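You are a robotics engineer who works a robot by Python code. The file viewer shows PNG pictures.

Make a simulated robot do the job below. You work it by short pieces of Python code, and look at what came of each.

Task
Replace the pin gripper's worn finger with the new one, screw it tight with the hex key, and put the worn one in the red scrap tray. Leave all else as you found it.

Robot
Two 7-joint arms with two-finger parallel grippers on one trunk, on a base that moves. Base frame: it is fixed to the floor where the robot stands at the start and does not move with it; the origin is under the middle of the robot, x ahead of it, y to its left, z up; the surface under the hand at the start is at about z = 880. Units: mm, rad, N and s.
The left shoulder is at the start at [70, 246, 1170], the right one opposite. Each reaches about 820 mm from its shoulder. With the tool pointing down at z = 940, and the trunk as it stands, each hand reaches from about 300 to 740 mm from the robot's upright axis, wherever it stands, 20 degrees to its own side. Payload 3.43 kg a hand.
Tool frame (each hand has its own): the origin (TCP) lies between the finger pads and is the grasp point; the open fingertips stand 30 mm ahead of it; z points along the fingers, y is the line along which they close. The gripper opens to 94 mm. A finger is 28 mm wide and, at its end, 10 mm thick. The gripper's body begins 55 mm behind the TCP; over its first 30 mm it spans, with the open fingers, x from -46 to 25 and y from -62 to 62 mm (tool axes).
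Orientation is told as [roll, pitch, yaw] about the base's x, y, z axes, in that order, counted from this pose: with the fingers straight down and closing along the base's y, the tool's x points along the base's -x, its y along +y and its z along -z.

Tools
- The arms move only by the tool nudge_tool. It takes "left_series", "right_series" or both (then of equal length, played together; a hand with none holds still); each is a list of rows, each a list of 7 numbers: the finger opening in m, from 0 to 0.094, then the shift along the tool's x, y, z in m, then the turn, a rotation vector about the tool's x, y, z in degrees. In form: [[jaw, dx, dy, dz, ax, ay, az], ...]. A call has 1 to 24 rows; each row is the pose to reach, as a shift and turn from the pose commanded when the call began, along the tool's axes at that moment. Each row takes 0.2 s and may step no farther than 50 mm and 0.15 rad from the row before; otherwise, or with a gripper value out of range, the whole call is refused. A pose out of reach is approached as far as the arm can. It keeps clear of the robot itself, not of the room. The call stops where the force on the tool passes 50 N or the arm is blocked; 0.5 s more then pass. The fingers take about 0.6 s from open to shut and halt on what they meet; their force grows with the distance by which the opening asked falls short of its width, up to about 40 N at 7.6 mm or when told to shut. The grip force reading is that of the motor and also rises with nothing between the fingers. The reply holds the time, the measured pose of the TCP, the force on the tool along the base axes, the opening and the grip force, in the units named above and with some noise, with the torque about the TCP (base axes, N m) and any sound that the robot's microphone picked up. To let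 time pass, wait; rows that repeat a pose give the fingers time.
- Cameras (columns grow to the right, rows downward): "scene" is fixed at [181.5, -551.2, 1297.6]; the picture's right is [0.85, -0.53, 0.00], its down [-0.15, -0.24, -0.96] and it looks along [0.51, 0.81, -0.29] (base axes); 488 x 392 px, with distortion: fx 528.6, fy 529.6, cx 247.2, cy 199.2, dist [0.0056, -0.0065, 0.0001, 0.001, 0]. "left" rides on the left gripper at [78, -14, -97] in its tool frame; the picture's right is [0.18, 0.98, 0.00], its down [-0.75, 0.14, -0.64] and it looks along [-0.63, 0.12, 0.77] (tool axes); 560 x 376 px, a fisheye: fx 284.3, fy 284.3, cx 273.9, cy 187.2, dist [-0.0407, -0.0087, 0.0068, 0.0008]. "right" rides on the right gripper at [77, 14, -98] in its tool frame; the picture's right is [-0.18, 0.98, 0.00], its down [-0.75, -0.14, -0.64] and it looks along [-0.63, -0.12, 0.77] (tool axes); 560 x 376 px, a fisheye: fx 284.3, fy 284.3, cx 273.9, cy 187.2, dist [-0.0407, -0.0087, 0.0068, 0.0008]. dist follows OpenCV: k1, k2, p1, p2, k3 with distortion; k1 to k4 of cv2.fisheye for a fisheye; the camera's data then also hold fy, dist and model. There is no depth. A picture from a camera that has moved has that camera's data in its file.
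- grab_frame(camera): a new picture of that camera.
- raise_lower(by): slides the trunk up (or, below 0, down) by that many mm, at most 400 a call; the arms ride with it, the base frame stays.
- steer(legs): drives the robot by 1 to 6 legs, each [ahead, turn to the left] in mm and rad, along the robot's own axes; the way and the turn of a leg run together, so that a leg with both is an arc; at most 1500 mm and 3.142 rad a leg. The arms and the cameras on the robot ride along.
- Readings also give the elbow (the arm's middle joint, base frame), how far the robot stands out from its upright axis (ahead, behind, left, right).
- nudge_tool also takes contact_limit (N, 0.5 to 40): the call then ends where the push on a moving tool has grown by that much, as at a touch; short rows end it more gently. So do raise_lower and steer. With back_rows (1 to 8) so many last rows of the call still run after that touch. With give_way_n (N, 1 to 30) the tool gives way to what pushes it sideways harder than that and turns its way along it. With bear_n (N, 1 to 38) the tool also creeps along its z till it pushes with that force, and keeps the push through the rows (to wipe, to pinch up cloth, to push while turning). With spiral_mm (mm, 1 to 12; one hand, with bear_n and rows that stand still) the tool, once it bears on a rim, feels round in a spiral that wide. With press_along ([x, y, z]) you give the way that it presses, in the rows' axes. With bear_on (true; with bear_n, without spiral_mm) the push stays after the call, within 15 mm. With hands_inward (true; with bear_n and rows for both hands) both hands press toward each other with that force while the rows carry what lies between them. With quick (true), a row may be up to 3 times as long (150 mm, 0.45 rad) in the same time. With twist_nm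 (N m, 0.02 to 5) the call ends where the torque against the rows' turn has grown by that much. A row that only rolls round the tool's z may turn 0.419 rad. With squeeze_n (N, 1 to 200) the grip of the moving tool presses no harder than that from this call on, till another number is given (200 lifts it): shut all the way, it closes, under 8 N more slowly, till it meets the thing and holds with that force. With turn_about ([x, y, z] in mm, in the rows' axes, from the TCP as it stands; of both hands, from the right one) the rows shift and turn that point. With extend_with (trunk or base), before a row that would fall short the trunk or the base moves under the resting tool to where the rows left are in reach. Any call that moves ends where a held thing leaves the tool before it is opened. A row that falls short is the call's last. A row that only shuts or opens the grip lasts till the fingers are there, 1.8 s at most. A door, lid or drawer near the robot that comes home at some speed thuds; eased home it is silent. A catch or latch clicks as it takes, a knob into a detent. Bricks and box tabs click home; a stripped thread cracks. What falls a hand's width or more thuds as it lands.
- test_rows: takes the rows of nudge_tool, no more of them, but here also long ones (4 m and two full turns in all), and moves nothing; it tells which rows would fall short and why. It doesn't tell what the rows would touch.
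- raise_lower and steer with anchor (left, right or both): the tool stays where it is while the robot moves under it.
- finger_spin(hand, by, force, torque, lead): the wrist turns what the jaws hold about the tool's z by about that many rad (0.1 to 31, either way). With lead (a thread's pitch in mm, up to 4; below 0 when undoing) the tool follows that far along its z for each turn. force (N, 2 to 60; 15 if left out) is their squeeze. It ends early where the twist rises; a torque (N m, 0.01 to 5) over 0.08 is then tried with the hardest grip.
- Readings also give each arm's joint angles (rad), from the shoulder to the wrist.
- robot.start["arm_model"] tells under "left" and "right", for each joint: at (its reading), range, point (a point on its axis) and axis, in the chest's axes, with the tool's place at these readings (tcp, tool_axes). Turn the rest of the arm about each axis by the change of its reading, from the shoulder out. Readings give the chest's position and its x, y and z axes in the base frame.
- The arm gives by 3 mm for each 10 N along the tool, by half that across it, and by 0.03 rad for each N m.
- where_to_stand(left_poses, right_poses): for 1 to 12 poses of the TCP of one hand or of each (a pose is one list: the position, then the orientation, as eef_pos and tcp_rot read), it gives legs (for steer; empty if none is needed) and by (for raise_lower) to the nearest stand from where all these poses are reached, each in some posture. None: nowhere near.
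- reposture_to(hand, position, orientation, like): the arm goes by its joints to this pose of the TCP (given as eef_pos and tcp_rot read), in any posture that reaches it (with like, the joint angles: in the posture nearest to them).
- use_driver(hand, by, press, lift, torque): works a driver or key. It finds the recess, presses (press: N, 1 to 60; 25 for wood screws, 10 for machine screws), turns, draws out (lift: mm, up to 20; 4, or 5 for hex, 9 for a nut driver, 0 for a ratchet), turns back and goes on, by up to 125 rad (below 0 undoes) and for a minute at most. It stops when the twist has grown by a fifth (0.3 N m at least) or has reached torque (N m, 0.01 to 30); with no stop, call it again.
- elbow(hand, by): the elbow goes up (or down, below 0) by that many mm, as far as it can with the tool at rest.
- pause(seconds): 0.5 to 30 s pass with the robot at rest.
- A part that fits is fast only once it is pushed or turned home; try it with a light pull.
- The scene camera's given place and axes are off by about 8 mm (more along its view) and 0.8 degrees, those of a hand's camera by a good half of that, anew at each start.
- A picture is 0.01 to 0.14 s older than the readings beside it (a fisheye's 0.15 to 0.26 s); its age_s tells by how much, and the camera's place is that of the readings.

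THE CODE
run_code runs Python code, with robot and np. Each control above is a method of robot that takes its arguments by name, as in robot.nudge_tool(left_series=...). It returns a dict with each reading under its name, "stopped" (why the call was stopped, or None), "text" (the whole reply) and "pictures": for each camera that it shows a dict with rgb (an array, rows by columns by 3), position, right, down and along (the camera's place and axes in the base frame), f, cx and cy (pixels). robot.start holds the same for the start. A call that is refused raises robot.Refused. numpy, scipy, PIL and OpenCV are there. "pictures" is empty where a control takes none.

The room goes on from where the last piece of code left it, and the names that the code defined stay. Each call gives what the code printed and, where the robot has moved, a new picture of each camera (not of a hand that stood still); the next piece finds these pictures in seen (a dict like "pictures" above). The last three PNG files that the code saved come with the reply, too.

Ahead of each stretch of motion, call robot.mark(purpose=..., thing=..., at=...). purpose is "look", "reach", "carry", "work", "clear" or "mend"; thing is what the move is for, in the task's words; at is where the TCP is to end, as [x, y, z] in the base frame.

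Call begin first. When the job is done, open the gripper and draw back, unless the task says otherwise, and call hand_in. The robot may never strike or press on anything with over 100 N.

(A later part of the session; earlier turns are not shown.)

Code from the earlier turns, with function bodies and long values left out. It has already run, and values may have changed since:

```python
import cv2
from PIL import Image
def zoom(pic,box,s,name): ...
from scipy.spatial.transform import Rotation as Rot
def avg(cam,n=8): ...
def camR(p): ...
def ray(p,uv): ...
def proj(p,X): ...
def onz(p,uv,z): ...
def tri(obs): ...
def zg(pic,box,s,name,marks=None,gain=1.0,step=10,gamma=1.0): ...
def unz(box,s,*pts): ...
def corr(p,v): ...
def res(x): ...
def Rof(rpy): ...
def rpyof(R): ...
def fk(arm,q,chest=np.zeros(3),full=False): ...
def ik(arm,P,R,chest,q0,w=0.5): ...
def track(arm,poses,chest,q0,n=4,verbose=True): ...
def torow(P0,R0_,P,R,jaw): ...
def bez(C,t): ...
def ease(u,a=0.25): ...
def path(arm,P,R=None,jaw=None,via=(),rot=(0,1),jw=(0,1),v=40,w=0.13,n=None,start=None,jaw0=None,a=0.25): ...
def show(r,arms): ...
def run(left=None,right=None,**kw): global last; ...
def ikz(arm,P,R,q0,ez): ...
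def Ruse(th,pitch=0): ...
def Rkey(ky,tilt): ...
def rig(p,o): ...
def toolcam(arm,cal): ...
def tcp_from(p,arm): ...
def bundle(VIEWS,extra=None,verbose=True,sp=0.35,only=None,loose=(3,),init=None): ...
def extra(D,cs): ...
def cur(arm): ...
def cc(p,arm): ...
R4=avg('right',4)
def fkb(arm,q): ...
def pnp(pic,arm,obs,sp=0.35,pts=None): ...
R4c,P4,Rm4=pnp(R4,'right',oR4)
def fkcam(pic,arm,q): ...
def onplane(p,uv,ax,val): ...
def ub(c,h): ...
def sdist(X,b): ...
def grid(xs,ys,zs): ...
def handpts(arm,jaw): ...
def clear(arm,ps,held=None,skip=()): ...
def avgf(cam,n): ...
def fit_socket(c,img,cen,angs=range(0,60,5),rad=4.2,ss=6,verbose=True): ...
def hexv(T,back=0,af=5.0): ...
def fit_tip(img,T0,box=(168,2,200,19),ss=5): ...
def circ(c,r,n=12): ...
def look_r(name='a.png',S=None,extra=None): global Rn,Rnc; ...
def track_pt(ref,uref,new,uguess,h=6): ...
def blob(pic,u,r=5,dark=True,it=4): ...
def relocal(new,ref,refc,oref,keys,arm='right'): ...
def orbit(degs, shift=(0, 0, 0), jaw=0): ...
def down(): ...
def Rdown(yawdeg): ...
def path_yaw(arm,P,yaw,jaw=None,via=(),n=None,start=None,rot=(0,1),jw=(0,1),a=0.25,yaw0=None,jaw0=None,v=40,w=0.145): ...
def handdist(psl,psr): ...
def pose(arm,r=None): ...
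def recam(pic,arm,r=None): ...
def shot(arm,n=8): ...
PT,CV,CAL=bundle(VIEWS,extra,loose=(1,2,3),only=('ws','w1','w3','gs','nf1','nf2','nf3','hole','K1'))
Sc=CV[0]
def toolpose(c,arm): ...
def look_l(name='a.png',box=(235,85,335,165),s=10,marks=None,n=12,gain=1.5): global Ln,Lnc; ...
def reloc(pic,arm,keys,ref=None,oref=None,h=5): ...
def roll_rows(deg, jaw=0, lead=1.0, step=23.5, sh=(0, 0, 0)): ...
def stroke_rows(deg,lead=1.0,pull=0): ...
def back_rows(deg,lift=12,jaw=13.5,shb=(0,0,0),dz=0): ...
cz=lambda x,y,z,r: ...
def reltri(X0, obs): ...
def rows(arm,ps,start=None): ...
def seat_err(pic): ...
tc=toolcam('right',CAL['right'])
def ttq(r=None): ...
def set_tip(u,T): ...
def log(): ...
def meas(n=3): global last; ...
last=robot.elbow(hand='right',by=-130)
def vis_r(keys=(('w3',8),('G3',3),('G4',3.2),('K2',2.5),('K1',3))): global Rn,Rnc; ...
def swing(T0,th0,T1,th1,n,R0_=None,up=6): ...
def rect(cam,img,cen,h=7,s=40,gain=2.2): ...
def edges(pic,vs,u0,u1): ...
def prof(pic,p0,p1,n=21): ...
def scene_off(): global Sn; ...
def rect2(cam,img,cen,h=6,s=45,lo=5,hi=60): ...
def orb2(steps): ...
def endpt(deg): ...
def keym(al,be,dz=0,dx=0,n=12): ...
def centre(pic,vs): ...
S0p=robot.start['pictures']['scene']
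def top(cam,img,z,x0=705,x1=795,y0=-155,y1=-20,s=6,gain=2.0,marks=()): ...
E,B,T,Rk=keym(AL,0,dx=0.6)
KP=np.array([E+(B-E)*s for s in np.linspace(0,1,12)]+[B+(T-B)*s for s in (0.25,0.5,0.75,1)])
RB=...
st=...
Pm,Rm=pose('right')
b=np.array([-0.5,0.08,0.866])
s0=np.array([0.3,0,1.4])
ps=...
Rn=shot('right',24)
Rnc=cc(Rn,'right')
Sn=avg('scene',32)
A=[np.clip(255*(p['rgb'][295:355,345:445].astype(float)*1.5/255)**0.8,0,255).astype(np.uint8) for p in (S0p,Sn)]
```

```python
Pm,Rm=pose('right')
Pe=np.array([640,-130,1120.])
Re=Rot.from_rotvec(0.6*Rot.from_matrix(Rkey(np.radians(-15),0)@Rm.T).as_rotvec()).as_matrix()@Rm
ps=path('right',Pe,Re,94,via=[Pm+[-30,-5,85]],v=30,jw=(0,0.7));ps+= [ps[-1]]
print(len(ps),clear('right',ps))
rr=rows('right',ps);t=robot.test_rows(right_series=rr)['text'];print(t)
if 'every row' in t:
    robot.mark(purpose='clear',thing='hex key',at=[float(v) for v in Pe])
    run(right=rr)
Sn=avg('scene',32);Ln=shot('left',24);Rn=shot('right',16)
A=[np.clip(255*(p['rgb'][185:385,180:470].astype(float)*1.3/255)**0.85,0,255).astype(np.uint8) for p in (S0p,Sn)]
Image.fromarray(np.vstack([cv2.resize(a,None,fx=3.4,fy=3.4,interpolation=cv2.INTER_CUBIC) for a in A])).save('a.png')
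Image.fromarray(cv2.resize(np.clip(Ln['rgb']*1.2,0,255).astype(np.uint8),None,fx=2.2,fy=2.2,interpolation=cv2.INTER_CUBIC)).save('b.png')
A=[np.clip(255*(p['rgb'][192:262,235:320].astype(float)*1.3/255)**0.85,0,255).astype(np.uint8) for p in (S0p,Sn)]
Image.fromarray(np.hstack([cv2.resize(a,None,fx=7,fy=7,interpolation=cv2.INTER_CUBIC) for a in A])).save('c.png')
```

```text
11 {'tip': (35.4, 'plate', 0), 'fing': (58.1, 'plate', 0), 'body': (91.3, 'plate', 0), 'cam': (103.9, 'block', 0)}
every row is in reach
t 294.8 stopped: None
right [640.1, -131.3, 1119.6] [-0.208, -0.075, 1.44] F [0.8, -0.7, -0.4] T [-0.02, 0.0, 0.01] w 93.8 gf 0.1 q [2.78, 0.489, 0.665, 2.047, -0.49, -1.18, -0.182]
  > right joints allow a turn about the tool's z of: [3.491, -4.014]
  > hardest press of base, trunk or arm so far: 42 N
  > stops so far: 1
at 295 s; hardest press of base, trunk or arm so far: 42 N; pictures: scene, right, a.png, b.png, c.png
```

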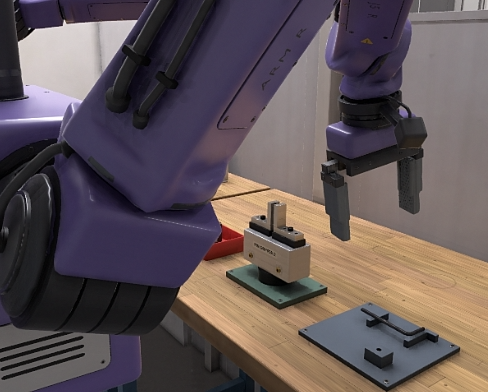

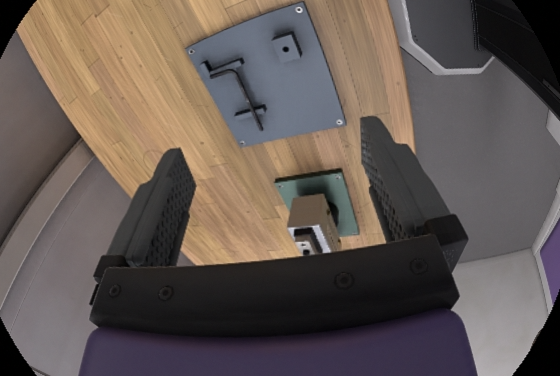

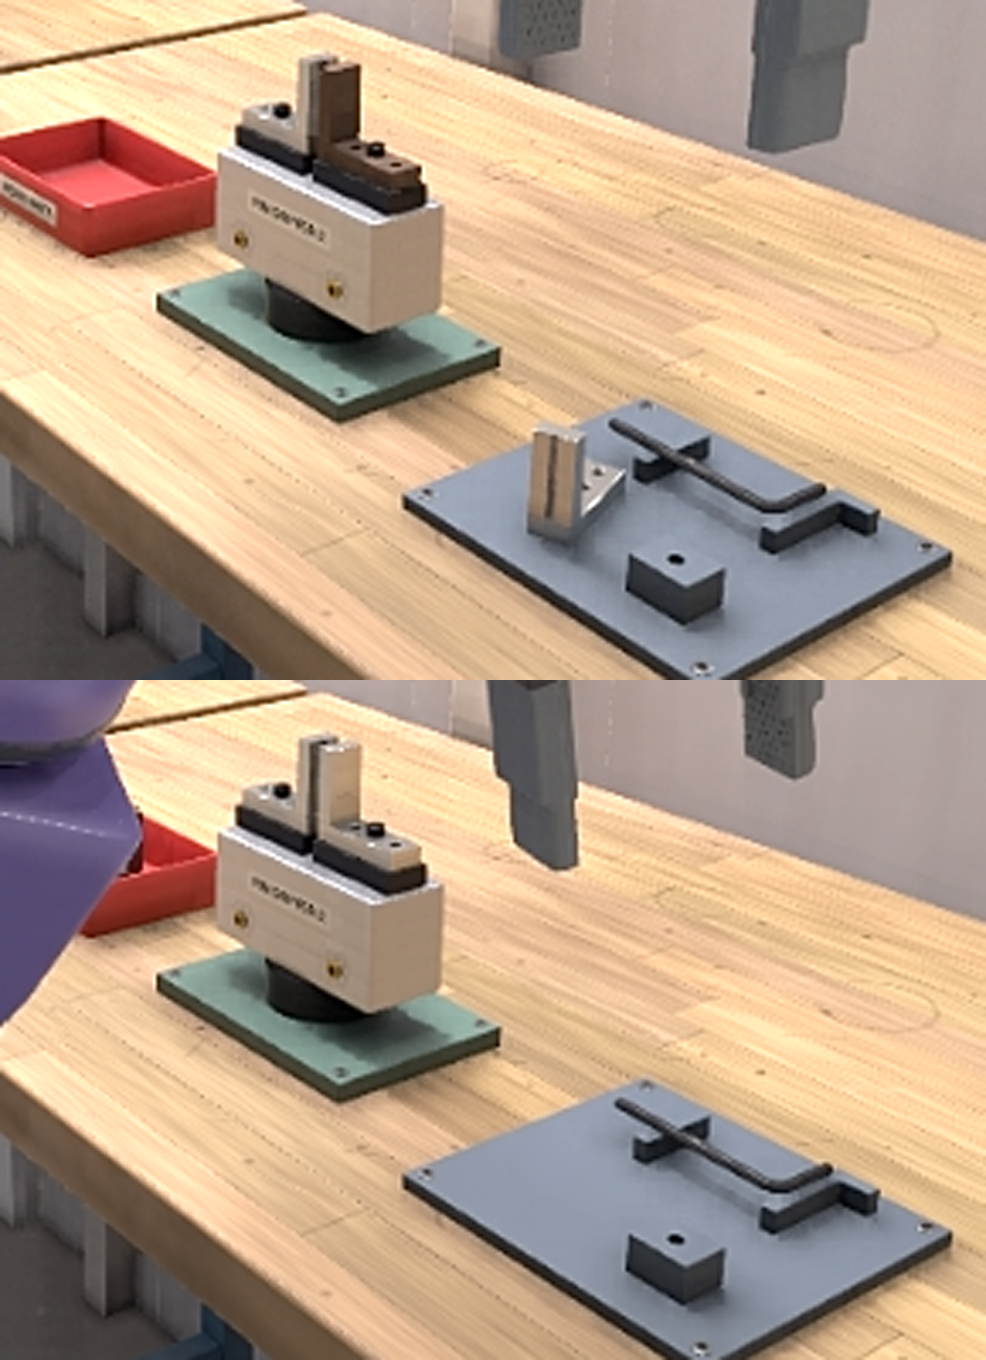

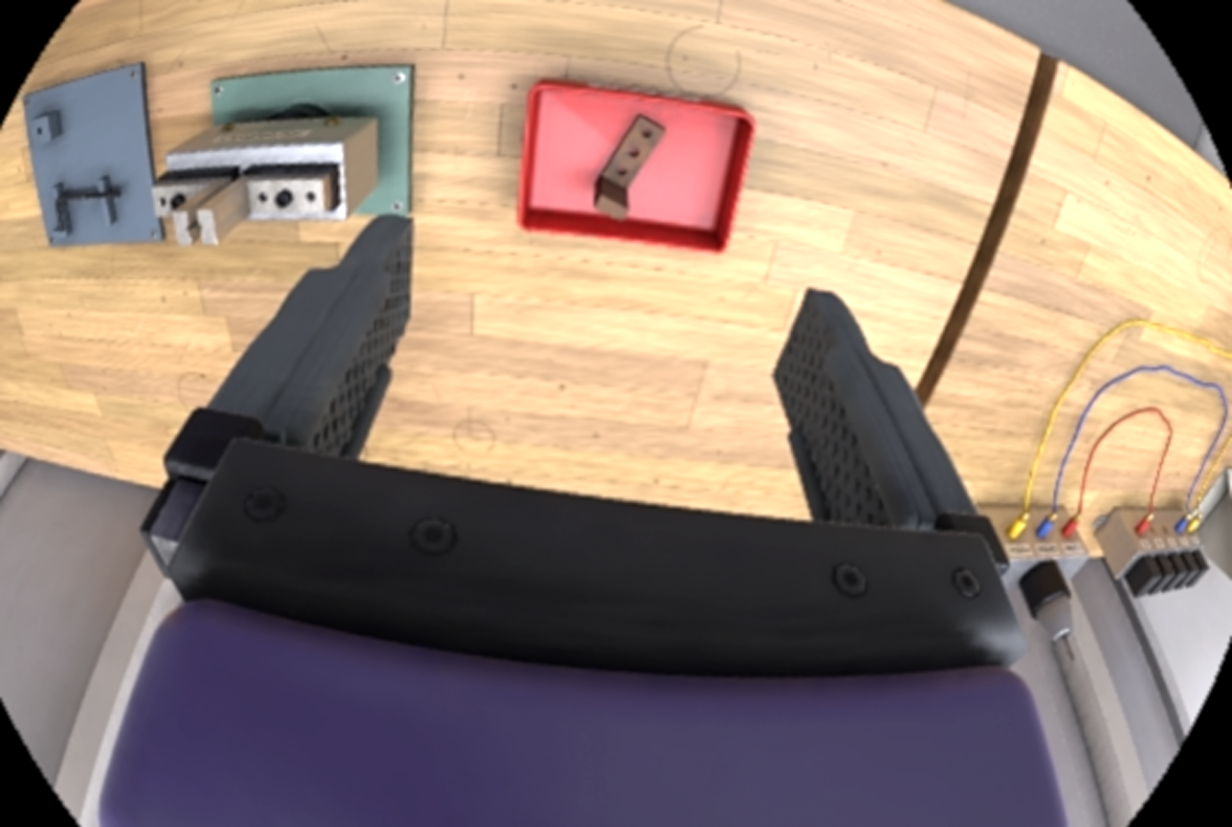

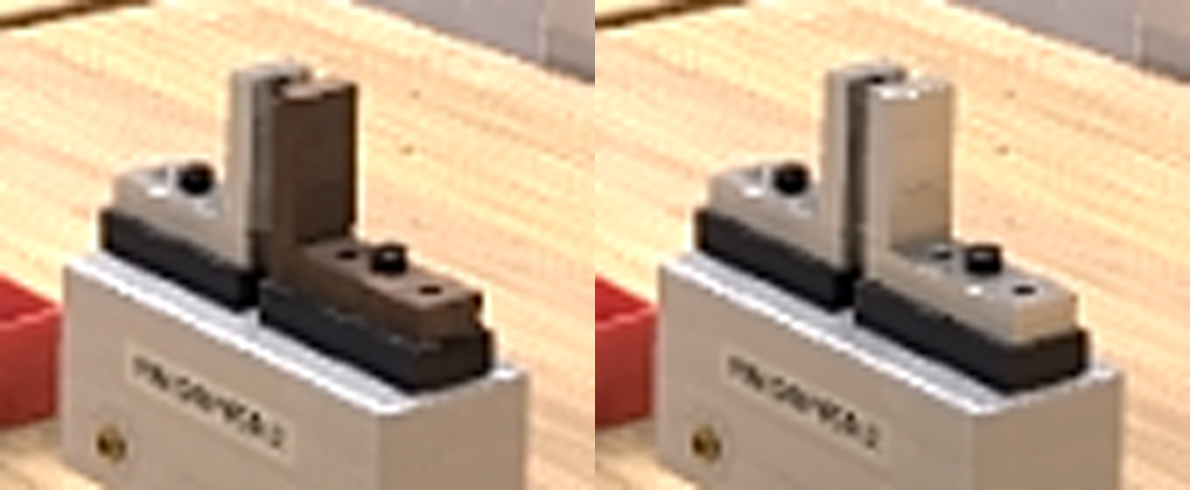

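Request:
hand_in()

```text
Handed in.
```

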